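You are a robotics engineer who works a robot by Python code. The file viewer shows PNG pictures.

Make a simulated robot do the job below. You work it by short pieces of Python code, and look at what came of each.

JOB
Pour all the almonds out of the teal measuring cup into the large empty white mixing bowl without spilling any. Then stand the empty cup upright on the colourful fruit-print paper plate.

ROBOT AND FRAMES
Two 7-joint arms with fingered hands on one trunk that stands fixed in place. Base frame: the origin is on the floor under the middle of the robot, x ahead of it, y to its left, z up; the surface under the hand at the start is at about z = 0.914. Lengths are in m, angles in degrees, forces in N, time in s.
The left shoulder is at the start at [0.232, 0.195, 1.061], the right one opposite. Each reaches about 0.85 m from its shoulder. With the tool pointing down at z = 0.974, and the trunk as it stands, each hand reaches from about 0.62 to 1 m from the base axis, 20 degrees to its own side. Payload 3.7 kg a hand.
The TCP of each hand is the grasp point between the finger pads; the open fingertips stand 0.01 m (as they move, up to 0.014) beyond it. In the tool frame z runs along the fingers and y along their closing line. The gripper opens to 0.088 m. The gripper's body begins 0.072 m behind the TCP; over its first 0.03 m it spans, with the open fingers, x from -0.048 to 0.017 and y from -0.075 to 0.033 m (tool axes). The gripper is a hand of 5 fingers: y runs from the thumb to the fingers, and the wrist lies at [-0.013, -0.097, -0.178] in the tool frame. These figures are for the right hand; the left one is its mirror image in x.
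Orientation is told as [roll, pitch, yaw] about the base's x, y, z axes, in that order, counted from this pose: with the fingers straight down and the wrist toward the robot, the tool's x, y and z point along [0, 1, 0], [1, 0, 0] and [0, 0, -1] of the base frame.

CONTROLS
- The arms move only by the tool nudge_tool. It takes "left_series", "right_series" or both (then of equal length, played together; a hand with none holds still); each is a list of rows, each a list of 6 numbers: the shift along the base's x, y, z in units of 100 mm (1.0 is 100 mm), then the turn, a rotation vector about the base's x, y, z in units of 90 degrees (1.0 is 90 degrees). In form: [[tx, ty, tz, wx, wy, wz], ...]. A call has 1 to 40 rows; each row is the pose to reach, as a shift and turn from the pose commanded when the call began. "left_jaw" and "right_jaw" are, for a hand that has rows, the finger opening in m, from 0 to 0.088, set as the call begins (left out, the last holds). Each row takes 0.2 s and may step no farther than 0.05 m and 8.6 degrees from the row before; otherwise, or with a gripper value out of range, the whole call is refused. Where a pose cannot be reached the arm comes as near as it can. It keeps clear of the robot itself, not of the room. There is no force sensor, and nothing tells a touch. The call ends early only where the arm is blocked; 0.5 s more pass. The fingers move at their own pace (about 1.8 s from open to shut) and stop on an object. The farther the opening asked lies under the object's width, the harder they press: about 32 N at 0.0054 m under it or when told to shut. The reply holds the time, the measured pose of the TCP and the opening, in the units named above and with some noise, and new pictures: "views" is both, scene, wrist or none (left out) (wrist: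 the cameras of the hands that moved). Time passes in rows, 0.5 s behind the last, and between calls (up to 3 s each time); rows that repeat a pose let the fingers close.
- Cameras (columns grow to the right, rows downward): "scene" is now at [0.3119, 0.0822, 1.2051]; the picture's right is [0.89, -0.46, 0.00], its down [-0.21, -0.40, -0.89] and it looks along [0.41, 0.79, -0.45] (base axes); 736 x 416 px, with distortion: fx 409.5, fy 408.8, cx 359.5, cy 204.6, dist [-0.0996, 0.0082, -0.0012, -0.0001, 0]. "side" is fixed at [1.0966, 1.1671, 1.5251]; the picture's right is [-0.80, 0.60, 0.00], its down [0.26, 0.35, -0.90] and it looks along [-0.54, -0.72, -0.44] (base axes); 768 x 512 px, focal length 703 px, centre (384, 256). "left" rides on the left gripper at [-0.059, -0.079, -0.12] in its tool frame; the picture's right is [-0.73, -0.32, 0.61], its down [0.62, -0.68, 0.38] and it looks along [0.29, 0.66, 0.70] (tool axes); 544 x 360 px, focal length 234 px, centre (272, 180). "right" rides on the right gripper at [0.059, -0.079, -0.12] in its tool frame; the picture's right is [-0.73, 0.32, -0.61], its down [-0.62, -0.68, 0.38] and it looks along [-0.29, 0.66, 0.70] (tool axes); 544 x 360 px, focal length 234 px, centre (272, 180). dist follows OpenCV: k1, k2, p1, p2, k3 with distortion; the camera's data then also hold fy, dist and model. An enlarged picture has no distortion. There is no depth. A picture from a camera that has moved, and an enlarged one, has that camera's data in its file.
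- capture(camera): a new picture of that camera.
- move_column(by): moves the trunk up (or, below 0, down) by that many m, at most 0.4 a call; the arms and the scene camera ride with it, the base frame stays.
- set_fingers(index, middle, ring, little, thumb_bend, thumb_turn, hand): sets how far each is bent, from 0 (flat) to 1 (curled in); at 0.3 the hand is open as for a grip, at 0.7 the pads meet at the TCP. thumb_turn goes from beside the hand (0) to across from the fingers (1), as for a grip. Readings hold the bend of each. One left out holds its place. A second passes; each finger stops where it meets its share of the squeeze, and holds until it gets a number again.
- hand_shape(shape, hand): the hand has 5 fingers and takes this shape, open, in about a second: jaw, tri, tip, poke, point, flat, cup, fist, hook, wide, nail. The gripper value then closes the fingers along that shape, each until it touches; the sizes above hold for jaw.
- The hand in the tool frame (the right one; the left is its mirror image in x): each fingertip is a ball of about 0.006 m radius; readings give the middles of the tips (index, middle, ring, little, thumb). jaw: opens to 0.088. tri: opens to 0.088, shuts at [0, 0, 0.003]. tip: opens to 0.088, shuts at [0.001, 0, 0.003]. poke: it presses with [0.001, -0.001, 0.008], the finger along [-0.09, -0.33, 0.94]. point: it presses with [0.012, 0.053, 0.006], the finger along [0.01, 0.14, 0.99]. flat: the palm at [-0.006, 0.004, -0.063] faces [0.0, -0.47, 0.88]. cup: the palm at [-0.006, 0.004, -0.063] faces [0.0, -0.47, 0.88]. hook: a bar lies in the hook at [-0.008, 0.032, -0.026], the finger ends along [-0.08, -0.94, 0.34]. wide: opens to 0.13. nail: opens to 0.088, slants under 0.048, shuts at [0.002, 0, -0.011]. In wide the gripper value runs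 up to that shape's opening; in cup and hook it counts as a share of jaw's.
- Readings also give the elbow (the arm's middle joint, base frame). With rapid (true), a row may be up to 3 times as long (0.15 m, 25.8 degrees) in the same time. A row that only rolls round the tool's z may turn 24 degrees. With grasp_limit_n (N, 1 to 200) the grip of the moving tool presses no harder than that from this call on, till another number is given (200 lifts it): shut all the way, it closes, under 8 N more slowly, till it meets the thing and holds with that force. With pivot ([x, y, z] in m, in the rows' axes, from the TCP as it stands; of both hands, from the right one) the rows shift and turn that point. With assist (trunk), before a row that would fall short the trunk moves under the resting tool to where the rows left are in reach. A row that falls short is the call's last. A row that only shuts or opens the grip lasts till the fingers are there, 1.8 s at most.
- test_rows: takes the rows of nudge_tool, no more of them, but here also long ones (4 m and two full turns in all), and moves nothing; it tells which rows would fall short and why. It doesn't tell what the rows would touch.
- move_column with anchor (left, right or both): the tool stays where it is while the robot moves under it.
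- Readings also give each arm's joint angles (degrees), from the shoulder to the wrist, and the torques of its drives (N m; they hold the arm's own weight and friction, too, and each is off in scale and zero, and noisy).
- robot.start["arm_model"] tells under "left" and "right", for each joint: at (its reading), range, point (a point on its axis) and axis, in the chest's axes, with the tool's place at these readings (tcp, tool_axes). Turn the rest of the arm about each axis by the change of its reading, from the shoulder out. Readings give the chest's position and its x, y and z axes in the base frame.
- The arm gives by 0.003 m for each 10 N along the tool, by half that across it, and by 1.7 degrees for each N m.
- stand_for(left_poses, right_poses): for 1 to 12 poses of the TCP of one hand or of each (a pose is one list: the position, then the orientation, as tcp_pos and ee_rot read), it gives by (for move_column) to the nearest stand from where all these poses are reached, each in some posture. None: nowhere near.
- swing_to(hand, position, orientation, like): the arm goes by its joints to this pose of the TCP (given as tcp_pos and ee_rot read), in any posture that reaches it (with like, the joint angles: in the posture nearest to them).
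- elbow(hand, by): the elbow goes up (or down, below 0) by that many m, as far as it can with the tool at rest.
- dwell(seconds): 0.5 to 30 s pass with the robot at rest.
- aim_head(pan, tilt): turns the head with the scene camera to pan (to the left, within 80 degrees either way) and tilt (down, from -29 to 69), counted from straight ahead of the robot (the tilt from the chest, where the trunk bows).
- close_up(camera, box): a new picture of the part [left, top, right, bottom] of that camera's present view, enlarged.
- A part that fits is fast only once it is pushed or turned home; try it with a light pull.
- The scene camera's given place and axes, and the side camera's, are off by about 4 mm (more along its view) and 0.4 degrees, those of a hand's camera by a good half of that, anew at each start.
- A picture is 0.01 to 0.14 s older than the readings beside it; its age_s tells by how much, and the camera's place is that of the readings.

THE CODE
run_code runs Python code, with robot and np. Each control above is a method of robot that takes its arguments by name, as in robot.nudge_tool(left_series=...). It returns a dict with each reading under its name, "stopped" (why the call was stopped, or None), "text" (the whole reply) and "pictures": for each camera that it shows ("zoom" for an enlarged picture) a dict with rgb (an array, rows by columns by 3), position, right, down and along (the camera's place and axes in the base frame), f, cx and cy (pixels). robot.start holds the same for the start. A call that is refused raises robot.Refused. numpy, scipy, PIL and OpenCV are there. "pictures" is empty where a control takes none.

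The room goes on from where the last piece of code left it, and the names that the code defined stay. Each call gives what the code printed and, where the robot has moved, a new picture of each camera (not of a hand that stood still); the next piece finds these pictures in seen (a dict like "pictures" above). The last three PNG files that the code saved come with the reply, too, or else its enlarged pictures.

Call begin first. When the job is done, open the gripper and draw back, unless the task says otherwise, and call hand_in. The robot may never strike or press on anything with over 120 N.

Request:
begin()

```text
The code runs in /workdir/runs/start0.
time_s: 0.0
left_tcp_pos: [0.2696, 0.3767, 1.3533]
left_ee_rot: [0.0, -0.1, 0.0]
left_opening: 0.0876
left_shape: jaw
left_bend: [0.3, 0.3, 0.3, 0.3, 0.3, 0.97]
left_fingertips: [[-0.0048, 0.0488, 0.0016], [0.0085, 0.0498, 0.0021], [0.0232, 0.0501, 0.0005], [0.0362, 0.0476, -0.016], [-0.0004, -0.0499, 0.0013]]
left_joint angles: [88.9, 140.0, 12.5, 85.1, 141.8, -115.2, 7.0]
left_joint torques: [-6.6, 5.75, 2.05, -1.97, -0.01, 0.56, -0.01]
left_elbow: [0.0507, 0.4036, 1.2491]
right_tcp_pos: [0.5982, 0.0074, 1.2965]
right_ee_rot: [0.2, -0.1, 0.1]
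right_opening: 0.0874
right_shape: jaw
right_bend: [0.3, 0.3, 0.3, 0.3, 0.3, 0.97]
right_fingertips: [[0.0045, 0.0494, 0.0022], [-0.0094, 0.0499, 0.0026], [-0.0239, 0.0501, -0.0004], [-0.0357, 0.0479, -0.0163], [0.0009, -0.0495, 0.0011]]
right_joint angles: [169.6, 14.2, -65.9, 80.2, -90.0, 115.2, -113.1]
right_joint torques: [11.89, 1.55, 4.39, -3.06, -0.43, -0.26, 0.03]
right_elbow: [0.4743, -0.2518, 1.2895]
trunk travel left (down, up): [-0.09, 0.326]
chest position: [0.2158, -0.0004, 1.0731]
chest axes: [[0.784, 0.0003, -0.6207], [-0.0004, 1.0, 0.0], [0.6207, 0.0002, 0.784]]
head pan, tilt: [62.3, 26.8]
at 0 s; pictures: scene, right, left, side
```

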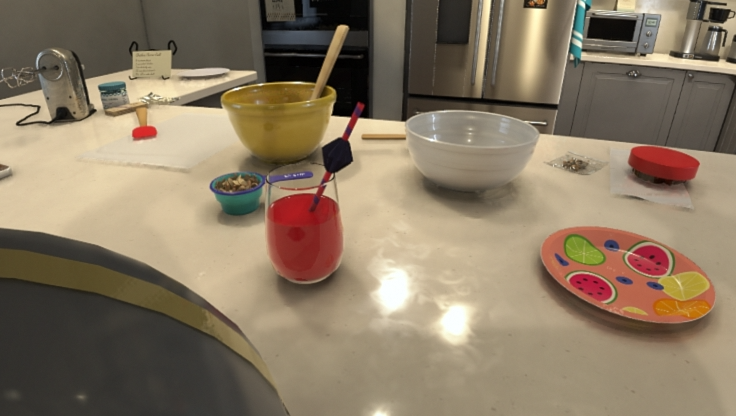

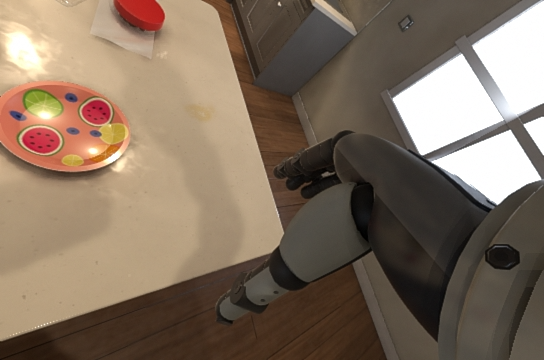

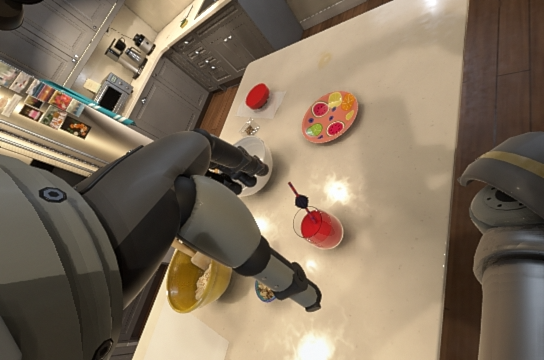

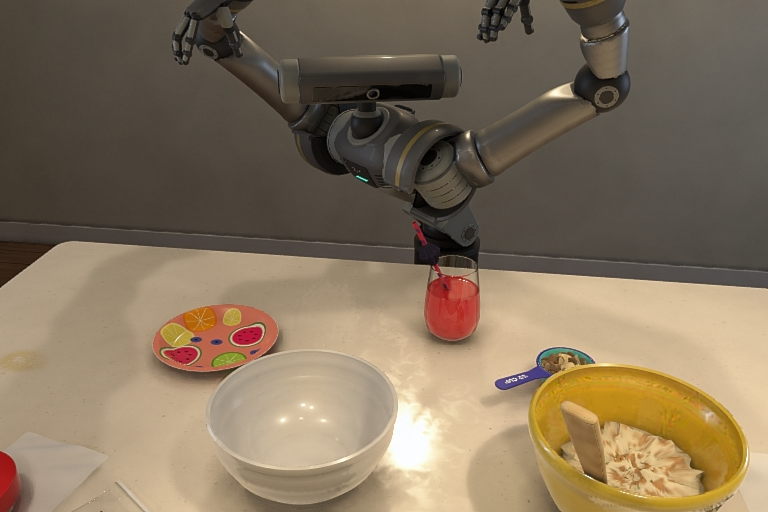

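```python
import json
print(robot.start.keys())
print(json.dumps(robot.start['arm_model'],indent=0,default=lambda o: np.asarray(o).tolist())[:4000])
for k,p in robot.start['pictures'].items():
    print(k,{a:b for a,b in p.items() if a!='rgb'})
r1=robot.close_up(camera='scene',box=[190,140,370,250])
r2=robot.close_up(camera='side',box=[480,320,620,410])
print(r1['text'])
```

```text
dict_keys(['stopped', 'text', 'time_s', 'left_tcp_pos', 'left_ee_rot', 'left_opening', 'left_shape', 'left_bend', 'left_fingertips', 'left_joint angles', 'left_joint torques', 'left_elbow', 'right_tcp_pos', 'right_ee_rot', 'right_opening', 'right_shape', 'right_bend', 'right_fingertips', 'right_joint angles', 'right_joint torques', 'right_elbow', 'trunk travel left (down, up)', 'chest position', 'chest axes', 'head pan, tilt', 'pictures', 'arm_model'])
{
"left": {
"at": [
88.9,
139.99,
12.48,
85.12,
141.82,
-115.17,
7.02
],
"range": [
[
-66.0,
170.0
],
[
-23.0,
147.0
],
[
-147.0,
147.0
],
[
2.0,
144.0
],
[
-164.0,
164.0
],
[
-115.0,
115.0
],
[
-172.0,
172.0
]
],
"point": [
[
0.02,
0.125,
0.0
],
[
0.02,
0.195,
0.0
],
[
-0.0565,
0.2592,
0.0015
],
[
-0.2385,
0.404,
0.0343
],
[
-0.2792,
0.4128,
0.1282
],
[
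-0.3178,
0.3898,
0.3322
],
[
-0.2646,
0.3898,
0.3183
]
],
"axis": [
[
0.0,
-1.0,
0.0
],
[
0.0193,
0.0,
0.9998
],
[
0.7658,
-0.6429,
-0.0147
],
[
0.6318,
0.7478,
0.2039
],
[
0.1848,
0.1102,
-0.9766
],
[
-0.0314,
-0.9925,
-0.1179
],
[
-0.9676,
0.0006,
0.2524
]
],
"slides": [
false,
false,
false,
false,
false,
false,
false
],
"tcp": [
-0.1315,
0.3771,
0.253
],
"tool_axes": [
[
0.0006,
1.0,
-0.0003
],
[
0.7839,
-0.0003,
0.6209
],
[
0.6209,
-0.0006,
-0.7839
]
]
},
"right": {
"at": [
169.6,
14.21,
-65.94,
80.23,
-90.05,
115.16,
-113.11
],
"range": [
[
-66.0,
170.0
],
[
-23.0,
147.0
],
[
-147.0,
147.0
],
[
2.0,
144.0
],
[
-164.0,
164.0
],
[
-115.0,
115.0
],
[
-172.0,
172.0
]
],
"point": [
[
0.02,
-0.125,
0.0
],
[
0.02,
-0.195,
0.0
],
[
0.0375,
-0.2195,
0.0952
],
[
0.0674,
-0.2501,
0.3261
],
[
0.0424,
-0.1802,
0.3972
],
[
-0.0256,
-0.0067,
0.4916
],
[
0.0277,
-0.0065,
0.4777
]
],
"axis": [
[
0.0,
-1.0,
0.0
],
[
0.9836,
0.0,
-0.1806
],
[
0.175,
-0.2455,
0.9535
],
[
-0.9162,
-0.3952,
0.0664
],
[
-0.3256,
0.8307,
0.4516
],
[
-0.233,
0.3924,
-0.8898
],
[
0.9678,
0.0042,
-0.2515
]
],
"slides": [
false,
false,
false,
false,
false,
false,
false
],
"tcp": [
0.1608,
0.0067,
0.4125
],
"tool_axes": [
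[
-0.0041,
1.0,
0.0009
],
[
0.7833,
0.0027,
0.6216
],
[
0.6216,
0.0033,
-0.7833
]
]
}
}
scene {'position': array([0.3119, 0.0822, 1.2051]), 'right': array([ 0.8858, -0.4641,  0.    ]), 'down': array([-0.209 , -0.3989, -0.8929]), 'along': array([ 0.4144,  0.7909, -0.4503]), 'f': 409.5, 'cx': 359.5, 'cy': 204.6, 'fy': 408.8, 'dist': array([-0.0996,  0.0082, -0.0012, -0.0001,  0.    ]), 'model': 'radial', 'age_s': 0.034}
right {'position': array([0.5182, 0.0665, 1.4174]), 'right': array([ 0.3236, -0.7272,  0.6054]), 'down': array([-0.6796, -0.6238, -0.3861]), 'along': array([ 0.6583, -0.2865, -0.6961]), 'f': 233.8, 'cx': 272.0, 'cy': 180.0, 'age_s': 0.021}
left {'position': array([0.1901, 0.3187, 1.4736]), 'right': array([-0.3233, -0.7259, -0.6071]), 'down': array([-0.6817,  0.6236, -0.3827]), 'along': array([ 0.6564,  0.2901, -0.6964]), 'f': 233.8, 'cx': 272.0, 'cy': 180.0, 'age_s': 0.016}
side {'position': array([1.0966, 1.1671, 1.5251]), 'right': array([-0.8026,  0.5965,  0.    ]), 'down': array([ 0.262 ,  0.3525, -0.8984]), 'along': array([-0.5359, -0.721 , -0.4392]), 'f': 702.9, 'cx': 384.0, 'cy': 256.0, 'age_s': 0.054}
3.71 times; it has an f, cx and cy of its own
at 0 s; pictures: 002_zoom.png, 003_zoom.png
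```

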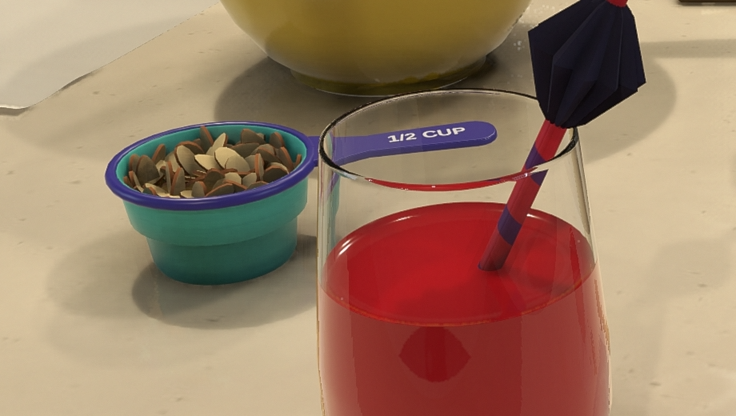

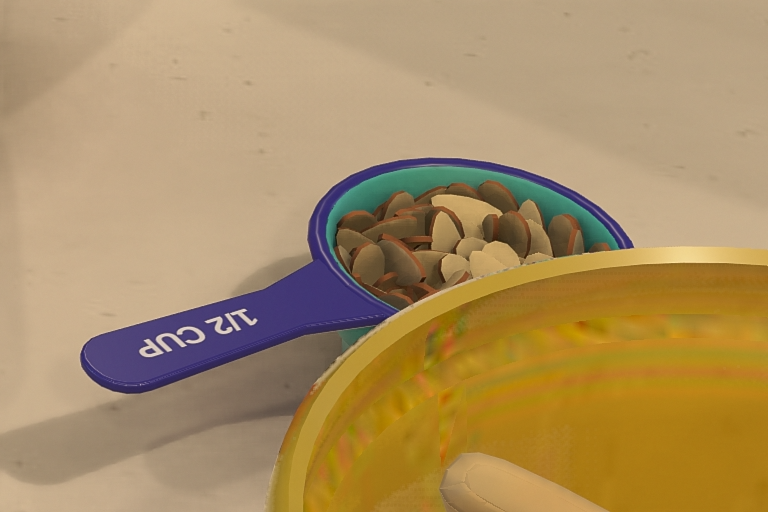

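```python
import cv2
from PIL import Image, ImageDraw
from scipy.spatial.transform import Rotation as Rot
np.set_printoptions(precision=4,suppress=True,linewidth=150)
def ray(p,u,v):
    fy=p.get('fy',p['f'])
    if p.get('dist') is not None:
        K=np.array([[p['f'],0,p['cx']],[0,fy,p['cy']],[0,0,1.]])
        x,y=cv2.undistortPoints(np.array([[[u,v]]],float),K,np.array(p['dist'],float))[0,0]
    else:
        x,y=(u-p['cx'])/p['f'],(v-p['cy'])/fy
    d=np.array(p['along'])+x*np.array(p['right'])+y*np.array(p['down'])
    return np.array(p['position'],float),d/np.linalg.norm(d)
def onz(p,u,v,z):
    o,d=ray(p,u,v); return o+d*(z-o[2])/d[2]
def tri(*obs):
    A=np.zeros((3,3));b=np.zeros(3);rs=[ray(*o) for o in obs]
    for o,d in rs:
        M=np.eye(3)-np.outer(d,d);A+=M;b+=M@o
    x=np.linalg.solve(A,b)
    return x,[float(np.linalg.norm(np.cross(x-o,d))) for o,d in rs]
def proj(p,X):
    X=np.atleast_2d(X)-np.array(p['position'])
    c=np.stack([X@p['right'],X@p['down'],X@p['along']],1)
    x,y=c[:,0]/c[:,2],c[:,1]/c[:,2]
    if p.get('dist') is not None:
        k1,k2,p1,p2,k3=p['dist'];r2=x*x+y*y;s=1+k1*r2+k2*r2**2+k3*r2**3
        x,y=x*s+2*p1*x*y+p2*(r2+2*x*x),y*s+p1*(r2+2*y*y)+2*p2*x*y
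    return np.stack([p['cx']+p['f']*x,p['cy']+p.get('fy',p['f'])*y],1)
S0=robot.start['pictures']
z1=r1['pictures']['zoom'];z2=r2['pictures']['zoom']
print('handle end',tri((z1,497,130),(z2,86,365)))
print('text mid',tri((z1,426,134),(z2,198,333)))
for z in [0.95,0.96,0.97]:
    print(z,'rim c',onz(z1,211,165,z),onz(z2,474,240,z), 'w',np.linalg.norm(onz(z1,106,175,z)-onz(z1,317,153,z)))
print('cup base front',onz(z1,218,284,0.914))
print('straw top',tri((S0['scene'],361,103),(S0['side'],415,222)))
print('glass rim',tri((z1,450,140),(S0['side'],453,264)))
print('white bowl rim',tri((S0['scene'],472,129),(S0['side'],301,411)))
print('yellow rim',tri((S0['scene'],279,95),(S0['side'],638,441)))
print('spoon top',tri((S0['scene'],343,26),(S0['side'],568,404)))
print('plate',tri((S0['scene'],627,272),(S0['side'],215,338)))
```

```text
handle end (array([0.5222, 0.6417, 0.9602]), [0.001023442077720635, 0.0010234420777206058])
text mid (array([0.4931, 0.6499, 0.9614]), [0.001728187463262413, 0.001728187463262249])
0.95 rim c [0.4118 0.6834 0.95  ] [0.3916 0.6538 0.95  ] w 0.08498997136283637
0.96 rim c [0.4078 0.6598 0.96  ] [0.4038 0.6627 0.96  ] w 0.08165833783234501
0.97 rim c [0.4039 0.6363 0.97  ] [0.4161 0.6717 0.97  ] w 0.0783267043018536
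cup base front [0.4014 0.6463 0.914 ]
straw top (array([0.4952, 0.4319, 1.1163]), [0.001462647071636164, 0.001462647071636294])
glass rim (array([0.4386, 0.4576, 1.0407]), [0.000992026336741019, 0.00099202633674114])
white bowl rim (array([0.7886, 0.5882, 1.0103]), [0.0027869328638595397, 0.002786932863859521])
yellow rim (array([0.548 , 0.8696, 1.038 ]), [0.0020915303511162093, 0.0020915303511163203])
spoon top (array([0.6951, 0.8831, 1.1614]), [0.0012169783508190527, 0.0012169783508192446])
plate (array([0.7558, 0.2651, 0.9308]), [0.0018310213131436548, 0.0018310213131437132])
at 0 s; pictures: none, as the robot has not moved
```

```python
def save(p,name,scale=1):
    im=Image.fromarray(p['rgb'] if isinstance(p,dict) else p)
    if scale!=1: im=im.resize((int(im.width*scale),int(im.height*scale)),Image.LANCZOS)
    im.save(name)
a=robot.aim_head(pan=80,tilt=30)
print(a['text'])
sc1=a['pictures']['scene']
zc=robot.close_up(camera='scene',box=[300,100,480,220])['pictures']['zoom']
```

```text
time_s: 1.2
left_tcp_pos: [0.2696, 0.3767, 1.3533]
left_ee_rot: [0.0, -0.1, 0.0]
left_opening: 0.0876
left_shape: jaw
left_bend: [0.3, 0.3, 0.3, 0.3, 0.3, 0.97]
left_fingertips: [[-0.0048, 0.0488, 0.0016], [0.0085, 0.0498, 0.0021], [0.0232, 0.0501, 0.0005], [0.0362, 0.0476, -0.016], [-0.0004, -0.0499, 0.0013]]
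left_joint angles: [88.9, 140.0, 12.5, 85.1, 141.8, -115.2, 7.0]
left_joint torques: [-6.65, 5.95, 2.02, -1.97, 0.0, 0.56, 0.01]
left_elbow: [0.0507, 0.4036, 1.2491]
right_tcp_pos: [0.5983, 0.0071, 1.2965]
right_ee_rot: [0.2, -0.1, 0.1]
right_opening: 0.0874
right_shape: jaw
right_bend: [0.3, 0.3, 0.3, 0.3, 0.3, 0.97]
right_fingertips: [[0.0045, 0.0494, 0.0022], [-0.0094, 0.0499, 0.0026], [-0.0239, 0.0501, -0.0004], [-0.0357, 0.0479, -0.0163], [0.0009, -0.0495, 0.0011]]
right_joint angles: [169.6, 14.2, -65.9, 80.2, -90.0, 115.2, -113.1]
right_joint torques: [11.79, 1.48, 4.54, -2.88, -0.41, -0.23, 0.03]
right_elbow: [0.4743, -0.2518, 1.2895]
trunk travel left (down, up): [-0.09, 0.326]
chest position: [0.2158, -0.0005, 1.0731]
chest axes: [[0.784, 0.0, -0.6207], [0.0, 1.0, 0.0], [0.6207, 0.0, 0.784]]
head pan, tilt: [80.0, 29.9]
at 1 s; pictures: scene, side, 005_zoom.png
```

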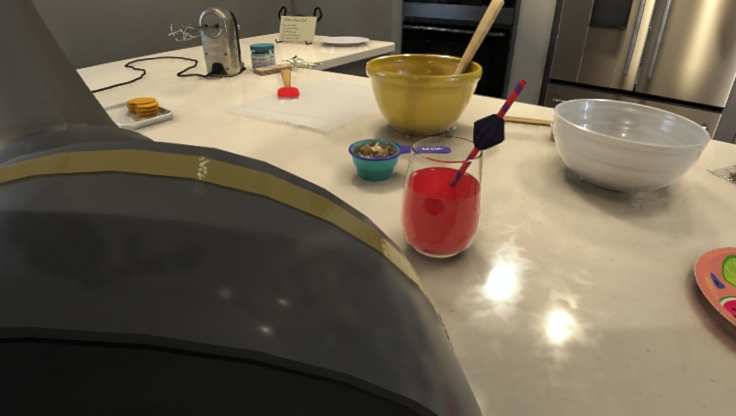

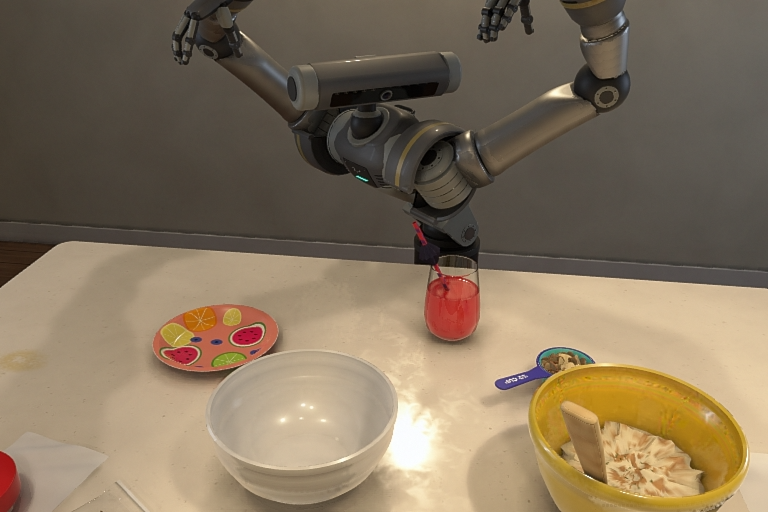

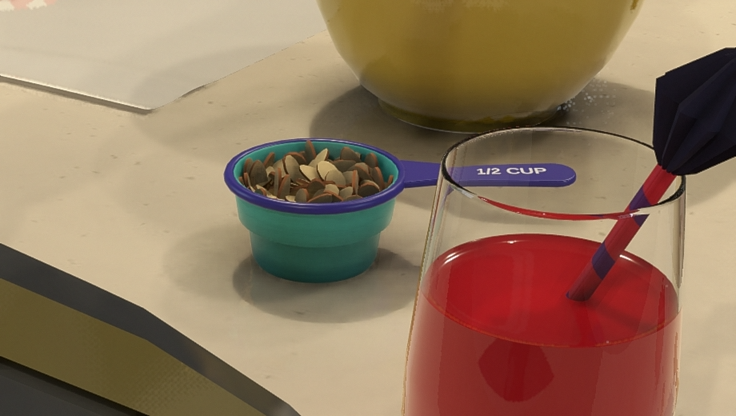

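```python
print('tray',onz(sc1,172,119,0.914),onz(sc1,135,128,0.914),'paper',onz(sc1,328,134,0.914))
a=robot.move_column(by=0.18)
print(a['text'])
a=robot.aim_head(pan=55,tilt=40)
```

```text
tray [0.0159 1.0411 0.914 ] [-0.0541  0.9947  0.914 ] paper [0.3578 0.871  0.914 ]
time_s: 4.0
left_tcp_pos: [0.2732, 0.3778, 1.5323]
left_ee_rot: [0.0, -0.1, 0.0]
left_opening: 0.0876
left_shape: jaw
left_bend: [0.3, 0.3, 0.3, 0.3, 0.3, 0.97]
left_fingertips: [[-0.0048, 0.0488, 0.0016], [0.0085, 0.0498, 0.0021], [0.0232, 0.0501, 0.0005], [0.0362, 0.0476, -0.016], [-0.0004, -0.0499, 0.0013]]
left_joint angles: [36.8, 131.0, 24.8, 86.8, 131.0, -103.6, 13.8]
left_joint torques: [-0.89, 9.67, 3.75, -2.91, 0.03, 0.49, -0.04]
left_elbow: [-0.0035, 0.4379, 1.4631]
right_tcp_pos: [0.6018, 0.0072, 1.4743]
right_ee_rot: [0.0, 0.2, 0.4]
right_opening: 0.0874
right_shape: jaw
right_bend: [0.3, 0.3, 0.3, 0.3, 0.3, 0.97]
right_fingertips: [[0.0045, 0.0494, 0.0022], [-0.0094, 0.0499, 0.0026], [-0.0239, 0.0501, -0.0004], [-0.0357, 0.0479, -0.0163], [0.0009, -0.0495, 0.0011]]
right_joint angles: [136.8, 4.5, -79.5, 47.8, -94.9, 99.7, -137.0]
right_joint torques: [16.22, 1.79, 4.42, -1.7, -0.27, -0.34, 0.04]
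right_elbow: [0.3384, -0.1902, 1.4713]
trunk travel left (down, up): [-0.27, 0.146]
chest position: [0.0679, 0.0002, 1.2538]
chest axes: [[0.9923, -0.0001, -0.1242], [0.0001, 1.0, -0.0001], [0.1242, 0.0001, 0.9923]]
head pan, tilt: [80.0, 29.9]
at 5 s; pictures: scene, right, left, side
```

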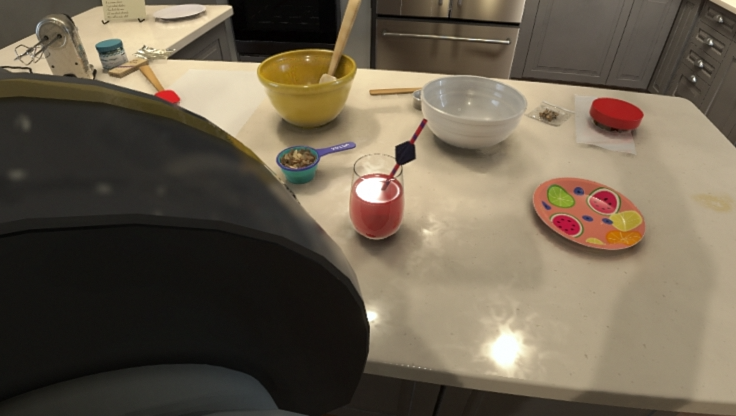

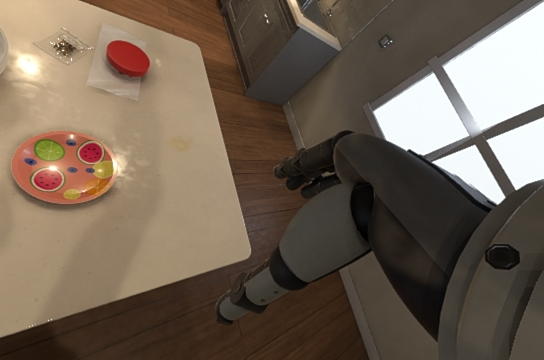

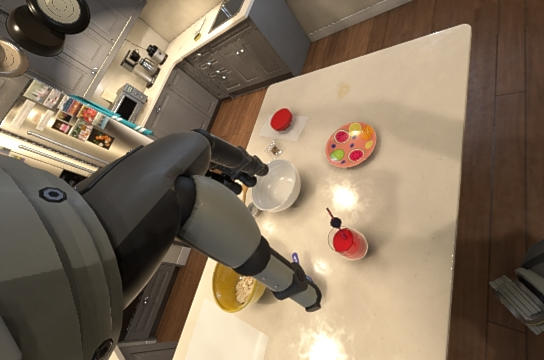

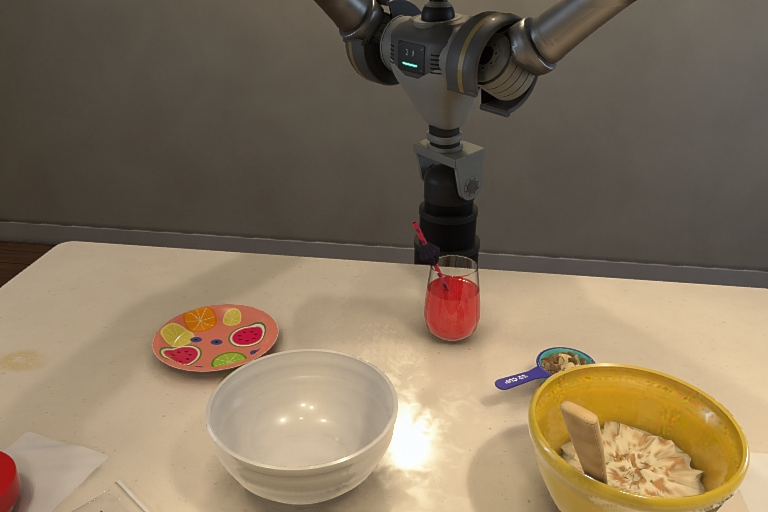

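```python
sc2=a['pictures']['scene']
zc2=robot.close_up(camera='scene',box=[260,125,370,195])['pictures']['zoom']
zb2=robot.close_up(camera='scene',box=[380,60,570,160])['pictures']['zoom']
zp2=robot.close_up(camera='scene',box=[510,165,670,260])['pictures']['zoom']
AM=robot.start['arm_model']
def fk(q,hand='left',chest=None,allp=False):
    m=AM[hand];R=np.eye(3);t=np.zeros(3);pts=[];axs=[]
    for i in range(7):
        p=np.array(m['point'][i]);ax=np.array(m['axis'][i]);ax=ax/np.linalg.norm(ax)
        pts.append(R@p+t);axs.append(R@ax)
        Ri=Rot.from_rotvec(ax*np.radians(q[i]-m['at'][i])).as_matrix()
        t=t+R@(p-Ri@p);R=R@Ri
    P=R@np.array(m['tcp'])+t;T=R@np.array(m['tool_axes']).T
    pts=np.array(pts);axs=np.array(axs)
    if chest is not None:
        cp,cR=chest;P=cp+cR@P;T=cR@T;pts=cp+pts@cR.T;axs=axs@cR.T
    return (P,T,pts,axs) if allp else (P,T)
def chest_of(r): return np.array(r['chest position']),np.array(r['chest axes']).T
R0=np.array([[0,1,0],[1,0,0],[0,0,-1.]]).T
def R_of(rpy): return Rot.from_euler('xyz',rpy,degrees=True).as_matrix()@R0
def rpy_of(R): return Rot.from_matrix(R@R0.T).as_euler('xyz',degrees=True)
print(fk(a['left_joint angles'],'left',chest_of(a)),a['left_tcp_pos'],R_of(a['left_ee_rot']))
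print(fk(a['left_joint angles'],'left',chest_of(a),True)[2],a['left_elbow'])
```

```text
(array([0.2713, 0.3771, 1.5345]), array([[ 0.0008,  1.    ,  0.0011],
       [ 1.    , -0.0008,  0.0005],
       [ 0.0005,  0.0011, -1.    ]])) [0.2694, 0.377, 1.5327] [[-0.      1.      0.0017]
 [ 1.      0.      0.0017]
 [ 0.0017  0.0017 -1.    ]]
[[ 0.0877  0.1251  1.2526]
 [ 0.0877  0.1951  1.2526]
 [ 0.055   0.2705  1.3094]
 [-0.0023  0.438   1.4637]
 [ 0.0468  0.4382  1.5539]
 [ 0.1743  0.3896  1.7121]
 [ 0.2074  0.3897  1.6682]] [-0.0035, 0.4379, 1.4631]
at 5 s; pictures: 010_zoom.png, 011_zoom.png, 012_zoom.png
```

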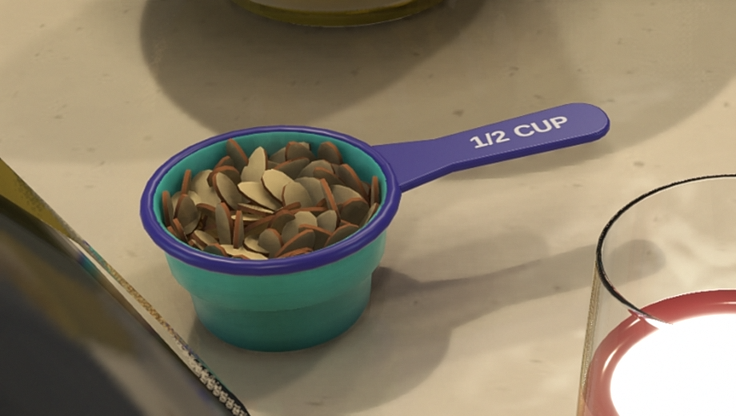

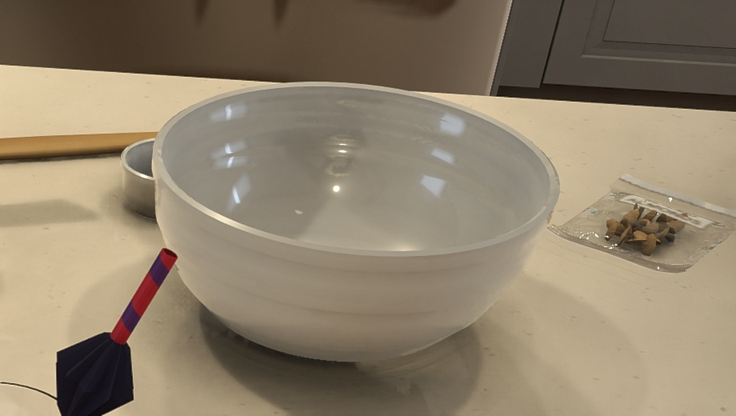

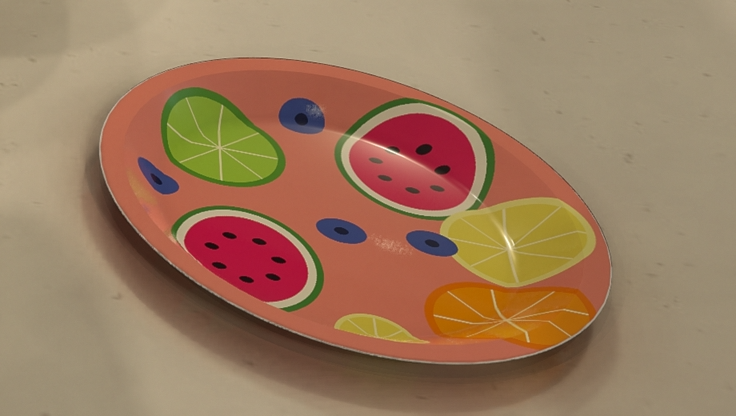

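```python
zsb=robot.close_up(camera='side',box=[180,335,430,505])['pictures']['zoom']
zsp=robot.close_up(camera='side',box=[140,285,290,385])['pictures']['zoom']
```

```text
at 5 s; pictures: 013_zoom.png, 014_zoom.png
```

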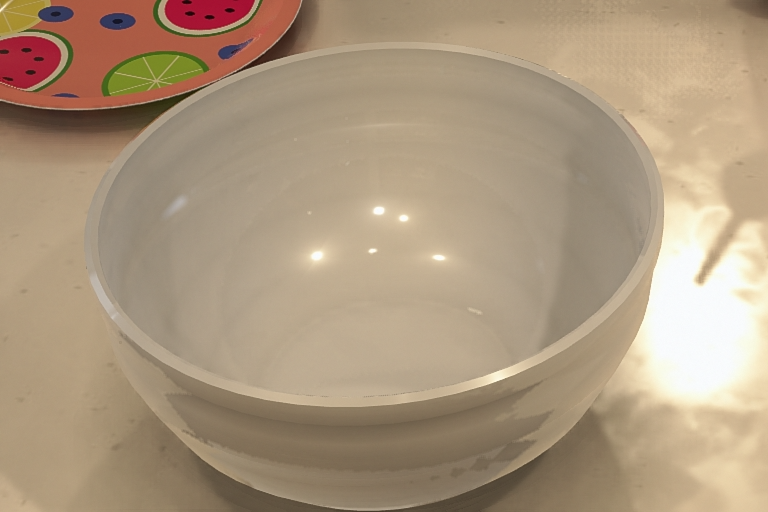

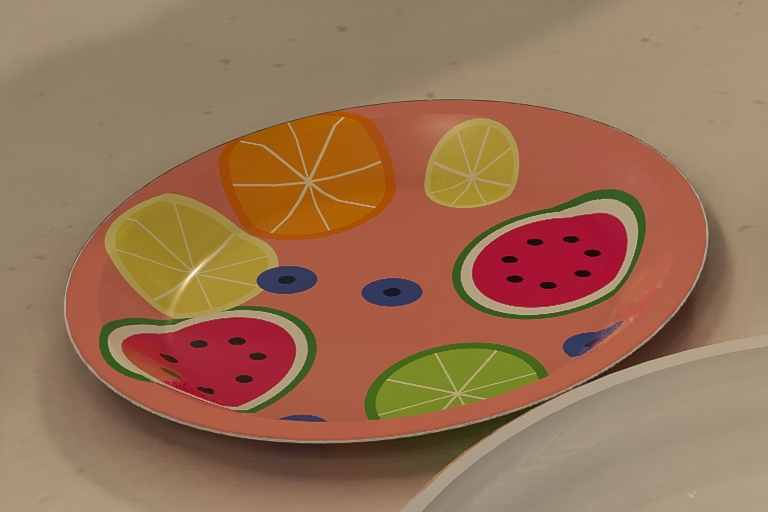

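```python
from scipy.optimize import least_squares
def fitcircle(obs,x0):
    def f(x):
        r=[]
        for p,pts in obs:
            for u,v in pts:
                X=onz(p,u,v,x[2]); r.append(np.hypot(*(X[:2]-x[:2]))-x[3])
        return r
    s=least_squares(f,x0); return s.x,np.abs(s.fun).max()
bowl=fitcircle([(zb2,[(153,153),(200,103),(315,82),(430,95),(520,135),(559,185),(510,238),(400,256),(280,246),(190,204)]),
 (zsb,[(85,245),(130,143),(250,67),(400,42),(540,66),(635,130),(663,210),(610,315),(500,380),(345,407),(200,383),(110,315)])],[0.79,0.59,1.01,0.1])
plate=fitcircle([(zp2,[(99,145),(150,75),(245,57),(400,79),(540,150),(611,265),(570,341),(470,364),(320,338),(170,261)]),
 (zsp,[(64,305),(130,196),(290,121),(450,99),(620,130),(708,235),(620,359),(480,420),(310,443),(140,405)])],[0.756,0.265,0.93,0.1])
cup=fitcircle([(zc2,[(140,212),(180,153),(270,125),(360,141),(400,195),(350,253),(255,275),(175,256)]),
 (z2,[(308,235),(340,182),(430,157),(540,176),(610,218)]),(zc,[(223,177),(260,147),(315,138),(380,150),(405,180),(370,207),(315,214),(250,202)])],[0.406,0.661,0.96,0.04])
print('bowl',bowl,'\nplate',plate,'\ncup',cup)
print('berries',tri((zp2,341,230),(zsp,391,292)),tri((zp2,432,243),(zsp,286,280)))
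print('text',tri((zc2,520,131),(z2,198,333),(zc,511,171)))
print('straw',tri((zb2,168,254),(S0['side'],415,222)))
```

```text
bowl (array([0.7823, 0.5841, 1.0169, 0.1101]), np.float64(0.0038312891530821597)) 
plate (array([0.7561, 0.2701, 0.9376, 0.0954]), np.float64(0.004437210267788649)) 
cup (array([0.4092, 0.6643, 0.9599, 0.0422]), np.float64(0.0033003263564139046))
berries (array([0.7538, 0.2639, 0.9217]), [0.0015276285959368318, 0.0015276285959368726]) (array([0.7768, 0.2381, 0.9217]), [0.0016055660207116964, 0.0016055660207116833])
text (array([0.4946, 0.6496, 0.9618]), [0.0010845135304240942, 0.0029280895884250526, 0.0022246049509344105])
straw (array([0.4937, 0.4299, 1.1159]), [0.0015768095284994087, 0.0015768095284993244])
at 5 s; pictures: none, as the robot has not moved
```

```python
def Rg(h,th,roll=0):
    h,th=np.radians([h,th])
    z=np.array([np.cos(th)*np.cos(h),np.cos(th)*np.sin(h),-np.sin(th)]);y=np.array([-np.sin(h),np.cos(h),0]);x=np.cross(y,z)
    return np.stack([x,y,z],1)@Rot.from_euler('z',roll,degrees=True).as_matrix()
def Rz(a): return Rot.from_euler('z',a,degrees=True).as_matrix()
RNG=np.array(AM['left']['range'])
def chest_model(dz):
    p=np.radians(38.4-31.3*dz/0.18)
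    return np.array([0.031+0.298*np.sin(p),0,1.0731+dz]),Rot.from_euler('y',p).as_matrix()
def ik(P,T,q0,chest,ez=None,hand='left',w=0.0002):
    q0=np.array(q0,float)
    def f(q):
        p,t,pts,_=fk(q,hand,chest,True)
        r=np.r_[(p-P)*10,Rot.from_matrix(t@T.T).as_rotvec(),w*(q-q0)]
        if ez is not None: r=np.r_[r,0.5*(pts[3,2]-ez)]
        return r
    s=least_squares(f,np.clip(q0,RNG[:,0]+1.1,RNG[:,1]-1.1),bounds=(RNG[:,0]+1,RNG[:,1]-1))
    p,t,pts,_=fk(s.x,hand,chest,True)
    return s.x,np.linalg.norm(p-P),np.degrees(np.linalg.norm(Rot.from_matrix(t@T.T).as_rotvec())),pts
CUP=np.array([0.407,0.662,0.948])
rs=np.random.RandomState(0)
for dz in [0.06,0.11]:
    ch=chest_model(dz);print('dz',dz,ch[0])
    sols=[]
    for k in range(14):
        q,e,er,pts=ik(CUP,Rg(-50,32),rs.uniform(RNG[:,0],RNG[:,1]),ch,ez=1.22,w=0.00001)
        if e<0.002 and er<1 and not any(np.abs(q-s).max()<5 for s in sols):
            sols.append(q);print(q.round(0),pts[3],pts[5])
```

```text
dz 0.06 [0.1707 0.     1.1331]
[ 65. 117. -94.  78.  38.  55. 125.] [0.1138 0.5062 1.22  ] [0.2316 0.7203 1.0315]
[-62.  58.  74.  78. 163. -49. -20.] [0.0388 0.4937 1.1149] [0.2321 0.7199 1.033 ]
[159.  57. 108.  78. -83. -95. -72.] [0.3128 0.4899 1.22  ] [0.2316 0.7204 1.0315]
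[-21. 123. -72.  78. -83. -95. -72.] [0.3127 0.4899 1.22  ] [0.2316 0.7204 1.0315]
dz 0.11 [0.1294 0.     1.1831]
[-58.  64.  60.  73. 163. -46. -24.] [0.0341 0.5063 1.1345] [0.232  0.72   1.0327]
[130.  57. 122.  73. 108.  95. 110.] [0.3046 0.4871 1.22  ] [0.2316 0.7203 1.0315]
[  68.  108. -100.   73.   33.   49.  126.] [0.09   0.5212 1.22  ] [0.2316 0.7203 1.0315]
[-65.  66.  61.  73.  -8.  45. 151.] [0.0399 0.5101 1.151 ] [0.2316 0.7203 1.0315]
at 5 s; pictures: none, as the robot has not moved
```

```python
TH=32;H0=-58;PHI=-25
BOWL=np.array([0.785,0.585,1.015]);PLATE=np.array([0.756,0.267,0.92])
FL=np.array([0,0.6,0.8])
def pourR(t,F,phi=PHI,th=TH):
    d=np.array([np.cos(np.radians(phi)),np.sin(np.radians(phi)),0]);ax=np.cross([0,0,1],d)
    Rt=Rot.from_rotvec(ax*np.radians(t)).as_matrix()
    R=Rt@Rg(0,th);f=R@FL
    Z=Rz(F-np.degrees(np.arctan2(f[1],f[0])))
    return Z@R,Z@d,Z@Rt
def segd(p,a,b):
    t=np.clip((p-a)@(b-a)/((b-a)@(b-a)),0,1);return np.linalg.norm(p-a-t*(b-a))
OBS=[np.array([0.494,0.43,1.116]),np.array([0.47,0.44,1.08])]+[np.array([0.4386+0.036*np.cos(t),0.4576+0.036*np.sin(t),1.042]) for t in np.arange(0,6.28,0.78)]
def clear(pts,P):
    return min(min(segd(o,pts[i],pts[j]) for i,j in[(1,3),(3,4),(4,5),(5,6)]) for o in OBS)
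def path(F=5):
    L=[('grasp',CUP,Rg(H0,TH)),('lift',CUP+[0,0,0.14],Rg(H0,TH)),('mid',np.array([0.58,0.63,1.09]),pourR(0,F-10)[0])]
    for t in range(0,151,25):
        R,d,C=pourR(t,F)
        dl=np.array([np.cos(np.radians(PHI)),np.sin(np.radians(PHI)),0])
        lip=C@(dl*0.04+[0,0,0.012])
        P=BOWL-0.02*d-lip;P[2]=1.085
        L.append(('t%d'%t,P,R))
    L.append(('back',np.array([0.76,0.55,1.12]),pourR(0,F)[0]))
    L.append(('over',np.array([0.756,0.267,1.12]),pourR(0,F)[0]))
    L.append(('plate',PLATE+[0,0,0.034],pourR(0,F)[0]))
    return L
for dz in [0.06,0.10]:
  for q0 in ([65,117,-94,78,38,55,125],[65,117,-94,78,-142,-55,-55]):
    ch=chest_model(dz);print('dz',dz);q=q0
    for n,P,R in path(5):
        q,e,er,pts=ik(P,R,q,ch,ez=1.25)
        print(n,P.round(3),q.round(0),'err %.3f %.1f'%(e,er),'el',pts[3].round(2),'wr',pts[5].round(2),'clr %.3f'%clear(pts,P))
```

```text
dz 0.06
grasp [0.407 0.662 0.948] [ 32. 113. -81.  70.  54.  73. 117.] err 0.000 0.1 el [0.19 0.51 1.23] wr [0.24 0.74 1.03] clr 0.269
lift [0.407 0.662 1.088] [ 66. 124. -77.  72.  18.  66. 148.] err 0.000 0.0 el [0.09 0.49 1.26] wr [0.24 0.74 1.17] clr 0.296
mid [0.58 0.63 1.09] [ 50. 117. -49.  80.  11.  34. 165.] err 0.000 0.0 el [0.16 0.5  1.25] wr [0.4  0.68 1.17] clr 0.210
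t0 [0.756 0.638 1.085] [-14. 126.  -8.  53.  41.  29. 165.] err 0.000 0.0 el [0.34 0.47 1.25] wr [0.57 0.65 1.17] clr 0.177
t25 [0.769 0.644 1.085] [-27. 135. -16.  35.  44.  42. 153.] err 0.000 0.1 el [0.39 0.44 1.23] wr [0.6  0.66 1.2 ] clr 0.146
t50 [0.786 0.64  1.085] [-33. 138. -17.  26.  45.  46. 131.] err 0.000 0.3 el [0.41 0.43 1.21] wr [0.63 0.64 1.22] clr 0.121
t75 [0.796 0.625 1.085] [-23. 136.  -7.  43.  40.  32.  93.] err 0.000 0.0 el [0.39 0.43 1.25] wr [0.63 0.62 1.2 ] clr 0.152
t100 [0.796 0.608 1.085] [-14. 123.  11.  63.  42.  12.  44.] err 0.000 0.1 el [0.34 0.47 1.24] wr [0.61 0.58 1.17] clr 0.148
t125 [0.788 0.591 1.085] [-10. 124.   1.  76. 113.  27. -47.] err 0.000 0.1 el [0.32 0.47 1.25] wr [0.59 0.55 1.12] clr 0.118
t150 [0.781 0.577 1.085] [-16. 128.  -4.  82. 127.  52. -76.] err 0.000 0.0 el [0.35 0.46 1.25] wr [0.58 0.53 1.06] clr 0.088
back [0.76 0.55 1.12] [  4. 121.   2.  76. 155. -12.  37.] err 0.000 0.1 el [0.29 0.48 1.27] wr [0.58 0.57 1.2 ] clr 0.162
over [0.756 0.267 1.12 ] [  4. 146.   2. 111. 163.  20.  54.] err 0.004 12.4 el [0.33 0.38 1.36] wr [0.57 0.33 1.19] clr 0.143
plate [0.756 0.267 0.954] [-21. 146.   5. 111. 163.  43.  51.] err 0.002 7.6 el [0.42 0.38 1.28] wr [0.57 0.31 1.03] clr 0.090
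dz 0.06
grasp [0.407 0.662 0.948] [  32.  113.  -81.   70. -126.  -73.  -63.] err 0.000 0.1 el [0.19 0.51 1.23] wr [0.24 0.74 1.03] clr 0.269
lift [0.407 0.662 1.088] [  66.  124.  -77.   72. -162.  -66.  -32.] err 0.000 0.0 el [0.09 0.49 1.26] wr [0.24 0.74 1.17] clr 0.296
mid [0.58 0.63 1.09] [  46.  118.  -48.   80. -163.  -35.  -19.] err 0.000 0.0 el [0.16 0.5  1.26] wr [0.4  0.68 1.17] clr 0.210
t0 [0.756 0.638 1.085] [ -14.  127.   -9.   53. -138.  -29.  -16.] err 0.000 0.0 el [0.34 0.47 1.25] wr [0.57 0.65 1.17] clr 0.177
t25 [0.769 0.644 1.085] [ -27.  135.  -17.   35. -135.  -43.  -27.] err 0.000 0.1 el [0.39 0.44 1.23] wr [0.61 0.66 1.2 ] clr 0.146
t50 [0.786 0.64  1.085] [ -33.  138.  -17.   26. -135.  -46.  -49.] err 0.000 0.3 el [0.41 0.43 1.21] wr [0.63 0.64 1.22] clr 0.121
t75 [0.796 0.625 1.085] [ -23.  136.   -7.   43. -140.  -32.  -87.] err 0.000 0.0 el [0.39 0.43 1.25] wr [0.63 0.62 1.2 ] clr 0.152
t100 [0.796 0.608 1.085] [ -14.  123.   11.   63. -138.  -12. -136.] err 0.000 0.1 el [0.34 0.47 1.24] wr [0.61 0.58 1.17] clr 0.148
t125 [0.788 0.591 1.085] [ -48.  102.   72.   76. -163.    3. -165.] err 0.000 0.9 el [0.29 0.51 1.14] wr [0.59 0.55 1.12] clr 0.106
t150 [0.781 0.577 1.085] [ -27.  104.   48.   80. -163.    4. -171.] err 0.005 20.0 el [0.28 0.51 1.16] wr [0.59 0.54 1.13] clr 0.116
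back [0.76 0.55 1.12] [   2.  114.   13.   76.  -56.   16. -121.] err 0.000 0.0 el [0.28 0.5  1.24] wr [0.58 0.57 1.2 ] clr 0.160
over [0.756 0.267 1.12 ] [ -14.  121.   44.  114. -136.   48.  -29.] err 0.000 0.0 el [0.33 0.47 1.25] wr [0.57 0.28 1.2 ] clr 0.127
plate [0.756 0.267 0.954] [ -41.  120.   49.  113. -163.   48.  -11.] err 0.001 2.4 el [0.37 0.47 1.17] wr [0.58 0.28 1.05] clr 0.037
dz 0.1
grasp [0.407 0.662 0.948] [ 27. 106. -76.  65.  49.  67. 119.] err 0.000 0.1 el [0.16 0.52 1.23] wr [0.24 0.74 1.03] clr 0.278
lift [0.407 0.662 1.088] [ 68. 117. -78.  71.  10.  60. 151.] err 0.000 0.0 el [0.07 0.5  1.26] wr [0.24 0.74 1.17] clr 0.296
mid [0.58 0.63 1.09] [ 42. 108. -44.  76.   1.  31. 169.] err 0.000 0.0 el [0.15 0.52 1.25] wr [0.4  0.68 1.17] clr 0.210
t0 [0.756 0.638 1.085] [ 126.   67. -120.   42.  150.  -28.   19.] err 0.000 0.2 el [0.31 0.49 1.19] wr [0.57 0.65 1.17] clr 0.167
t25 [0.769 0.644 1.085] [ 122.   52. -130.   15.  163.  -44.  -10.] err 0.001 1.0 el [0.38 0.44 1.19] wr [0.6  0.65 1.2 ] clr 0.128
t50 [0.786 0.64  1.085] [ 122.   47. -131.   12.  163.  -42.  -37.] err 0.004 3.4 el [0.4  0.42 1.19] wr [0.62 0.63 1.21] clr 0.112
t75 [0.796 0.625 1.085] [ 128.   52. -133.   27.  163.  -33.  -65.] err 0.000 0.2 el [0.38 0.44 1.21] wr [0.63 0.61 1.2 ] clr 0.134
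t100 [0.796 0.608 1.085] [ 133.   62. -130.   53.  163.  -11.  -95.] err 0.000 0.2 el [0.33 0.48 1.21] wr [0.61 0.58 1.17] clr 0.142
t125 [0.788 0.591 1.085] [ 140.   64. -146.   67.  105.   19.  -54.] err 0.000 0.1 el [0.31 0.49 1.22] wr [0.59 0.55 1.12] clr 0.119
t150 [0.781 0.577 1.085] [ 134.   64. -146.   72.  115.   40.  -84.] err 0.000 0.1 el [0.31 0.49 1.2 ] wr [0.58 0.53 1.06] clr 0.090
back [0.76 0.55 1.12] [ 153.   68. -146.   69.  119.  -16.   60.] err 0.000 0.1 el [0.28 0.5  1.24] wr [0.58 0.57 1.2 ] clr 0.161
over [0.756 0.267 1.12 ] [ 142.   59. -123.  108.   38.  -48.  150.] err 0.000 0.0 el [0.33 0.47 1.25] wr [0.57 0.28 1.2 ] clr 0.126
plate [0.756 0.267 0.954] [ 117.   57. -121.  104.    9.  -46.  171.] err 0.000 0.5 el [0.36 0.46 1.17] wr [0.57 0.28 1.04] clr 0.046
dz 0.1
grasp [0.407 0.662 0.948] [  27.  106.  -76.   65. -131.  -67.  -61.] err 0.000 0.1 el [0.16 0.52 1.23] wr [0.24 0.74 1.03] clr 0.278
lift [0.407 0.662 1.088] [  60.  118.  -77.   71. -163.  -61.  -34.] err 0.000 0.1 el [0.08 0.5  1.27] wr [0.24 0.74 1.17] clr 0.296
mid [0.58 0.63 1.09] [  31.  112.  -41.   76. -163.  -32.  -22.] err 0.000 0.1 el [0.16 0.51 1.27] wr [0.4  0.68 1.17] clr 0.210
t0 [0.756 0.638 1.085] [ 127.   66. -121.   42.  -28.   28. -162.] err 0.000 0.2 el [0.31 0.49 1.19] wr [0.57 0.65 1.17] clr 0.168
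t25 [0.769 0.644 1.085] [ 109.   58.  -71.   28.  -79.   45. -171.] err 0.003 3.4 el [0.36 0.46 1.17] wr [0.6  0.65 1.2 ] clr 0.134
t50 [0.786 0.64  1.085] [ 119.   61.  -96.   43.  -88.   32. -171.] err 0.007 12.9 el [0.34 0.47 1.19] wr [0.62 0.6  1.21] clr 0.142
t75 [0.796 0.625 1.085] [ 139.   58. -143.   54.  -90.    8. -171.] err 0.007 14.0 el [0.34 0.47 1.24] wr [0.62 0.57 1.18] clr 0.142
t100 [0.796 0.608 1.085] [ 140.   59. -146.   53. -158.  -11. -124.] err 0.000 0.1 el [0.33 0.47 1.23] wr [0.61 0.58 1.17] clr 0.145
t125 [0.788 0.591 1.085] [ 100.   71.  -82.   67. -163.    0. -171.] err 0.000 0.8 el [0.29 0.5  1.14] wr [0.59 0.56 1.12] clr 0.104
t150 [0.781 0.577 1.085] [ 126.   71. -115.   71. -163.    0. -171.] err 0.006 22.6 el [0.29 0.5  1.19] wr [0.59 0.54 1.14] clr 0.118
back [0.76 0.55 1.12] [ 152.   68. -144.   69.  -65.   17. -118.] err 0.000 0.0 el [0.28 0.5  1.24] wr [0.58 0.57 1.2 ] clr 0.160
over [0.756 0.267 1.12 ] [ 142.   59. -123.  108. -142.   48.  -30.] err 0.000 0.0 el [0.33 0.47 1.25] wr [0.57 0.28 1.2 ] clr 0.126
plate [0.756 0.267 0.954] [ 112.   59. -111.  103. -163.   46.  -20.] err 0.001 3.9 el [0.35 0.47 1.16] wr [0.58 0.28 1.05] clr 0.045
at 5 s; pictures: none, as the robot has not moved
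```

```python
cur=robot.dwell(seconds=0.5)
ch=chest_of(cur);q_now=np.array(cur['left_joint angles'])
Pv=np.array([0.36,0.72,1.25]);Rv=Rg(H0,TH)
q,e,er,pts=ik(Pv,Rv,[66,124,-77,72,18,66,148],ch,ez=1.40)
print(q.round(0),e,er,pts[3])
for s in np.linspace(0,1,9):
    p,t,pp,_=fk(q_now+(q-q_now)*s,'left',ch,True);print(p,pp[3],pp[5])
print(rpy_of(Rv));qv=q
```

```text
[ -0. 116. -63.  41.  48.  85. 148.] 0.0001401761462111495 0.16279712503869073 [0.1169 0.5053 1.3733]
[0.2714 0.3771 1.5344] [-0.0023  0.438   1.4637] [0.1743 0.3896 1.7121]
[0.3856 0.4623 1.5373] [0.022  0.4486 1.4602] [0.2398 0.4635 1.6783]
[0.4611 0.5757 1.5293] [0.0443 0.4588 1.4531] [0.2879 0.535  1.6267]
[0.4934 0.6839 1.5145] [0.0641 0.4685 1.4432] [0.315  0.6013 1.5642]
[0.4977 0.7584 1.4945] [0.0809 0.4776 1.431 ] [0.3203 0.6602 1.4987]
[0.4912 0.7888 1.4604] [0.0946 0.4858 1.4172] [0.3058 0.71   1.4376]
[0.4753 0.7827 1.4018] [0.1051 0.4932 1.4025] [0.2757 0.75   1.3874]
[0.4353 0.7553 1.3229] [0.1124 0.4997 1.3877] [0.2361 0.7802 1.3522]
[0.36   0.7199 1.25  ] [0.1169 0.5053 1.3733] [0.1942 0.8015 1.3336]
[-58.   0.  32.]
at 6 s; pictures: scene, side
```

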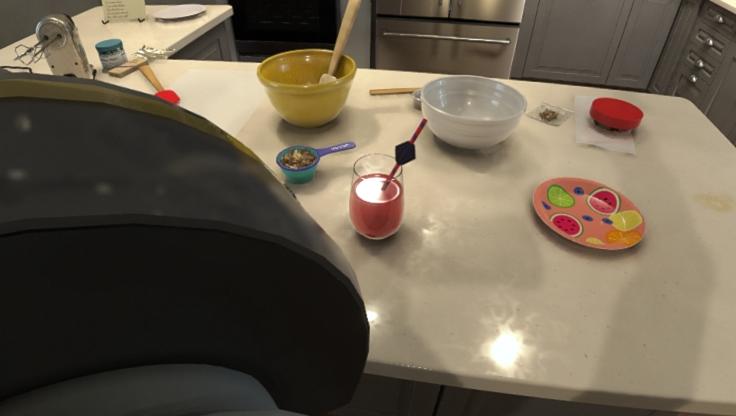

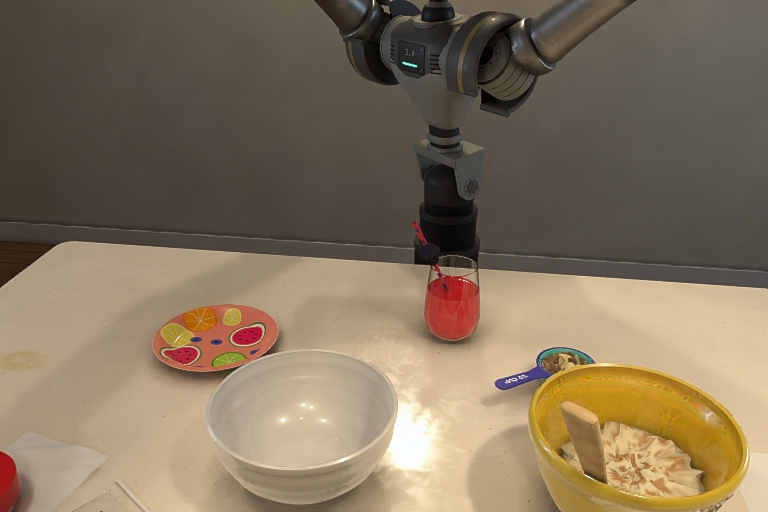

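```python
def show(r,h='left'):
    print('t',r['time_s'],'stopped',r['stopped'],'tcp',r[h+'_tcp_pos'],r[h+'_ee_rot'],'open',r[h+'_opening'],'q',r[h+'_joint angles'],'elbow',r[h+'_elbow'],'chest',r['chest position'])
    print('   bend',r[h+'_bend'],'tq',r[h+'_joint torques'])
cur=robot.swing_to(hand='left',position=Pv.tolist(),orientation=rpy_of(Rv).tolist(),like=qv.tolist());show(cur)
if cur['stopped'] is None:
    cur=robot.move_column(by=-0.11);show(cur);print(cur['chest axes'])
```

```text
t 14.2 stopped None tcp [0.3598, 0.7189, 1.2499] [-58.0, -0.1, 31.7] open 0.0876 q [0.7, 115.6, -60.9, 39.9, 45.2, 84.2, 148.7] elbow [0.1139, 0.5064, 1.3706] chest [0.0659, 0.0002, 1.2552]
   bend [0.3, 0.3, 0.3, 0.3, 0.3, 0.97] tq [3.53, 19.83, 2.26, -5.55, 0.69, 0.16, -0.09]
t 16.3 stopped None tcp [0.3552, 0.7205, 1.1424] [-58.0, -0.4, 32.1] open 0.0876 q [43.6, 118.6, -78.1, 45.6, 34.9, 86.9, 146.7] elbow [0.1345, 0.501, 1.2657] chest [0.1506, -0.0001, 1.147]
   bend [0.3, 0.3, 0.3, 0.3, 0.3, 0.97] tq [-1.37, 17.68, 3.59, -4.37, 0.66, 0.13, -0.08]
[[0.9112, 0.0001, -0.412], [-0.0001, 1.0, 0.0002], [0.412, -0.0001, 0.9112]]
at 16 s; pictures: scene, right, left, side
```

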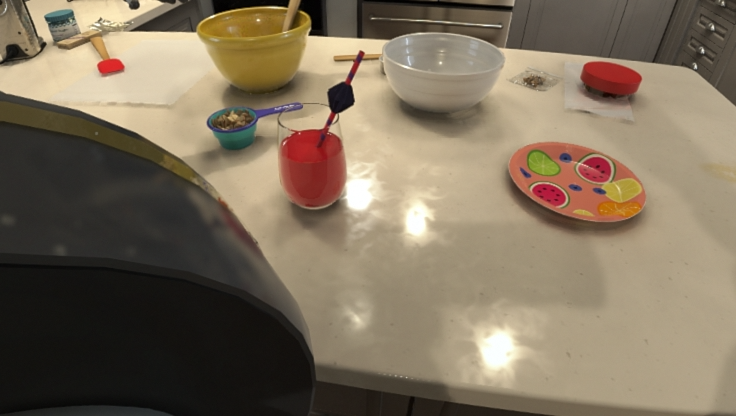

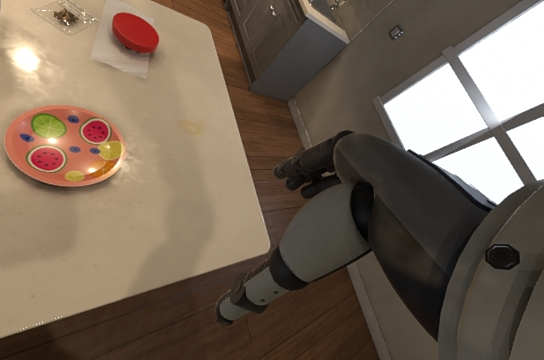

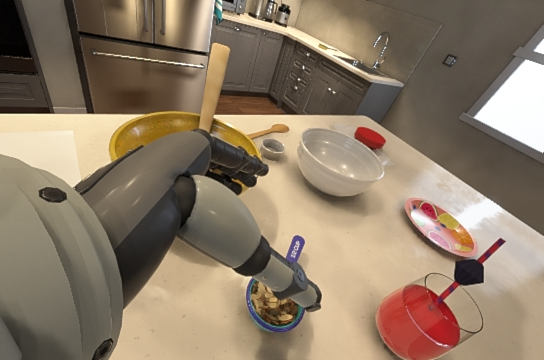

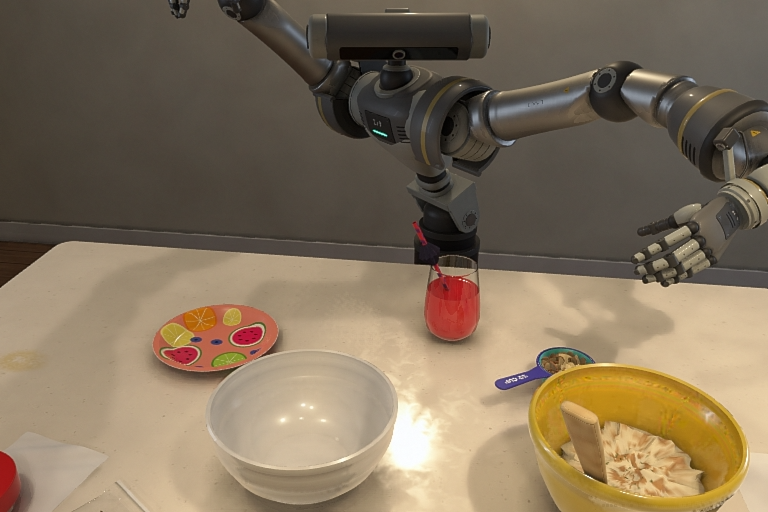

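```python
wl1=seen['left']
zl1=robot.close_up(camera='left',box=[205,225,365,345])['pictures']['zoom']
zh=robot.close_up(camera='side',box=[560,60,768,300])['pictures']['zoom']
cur=robot.aim_head(pan=75,tilt=22)
```

```text
at 17 s; pictures: scene, right, left, side, 020_zoom.png, 021_zoom.png
```

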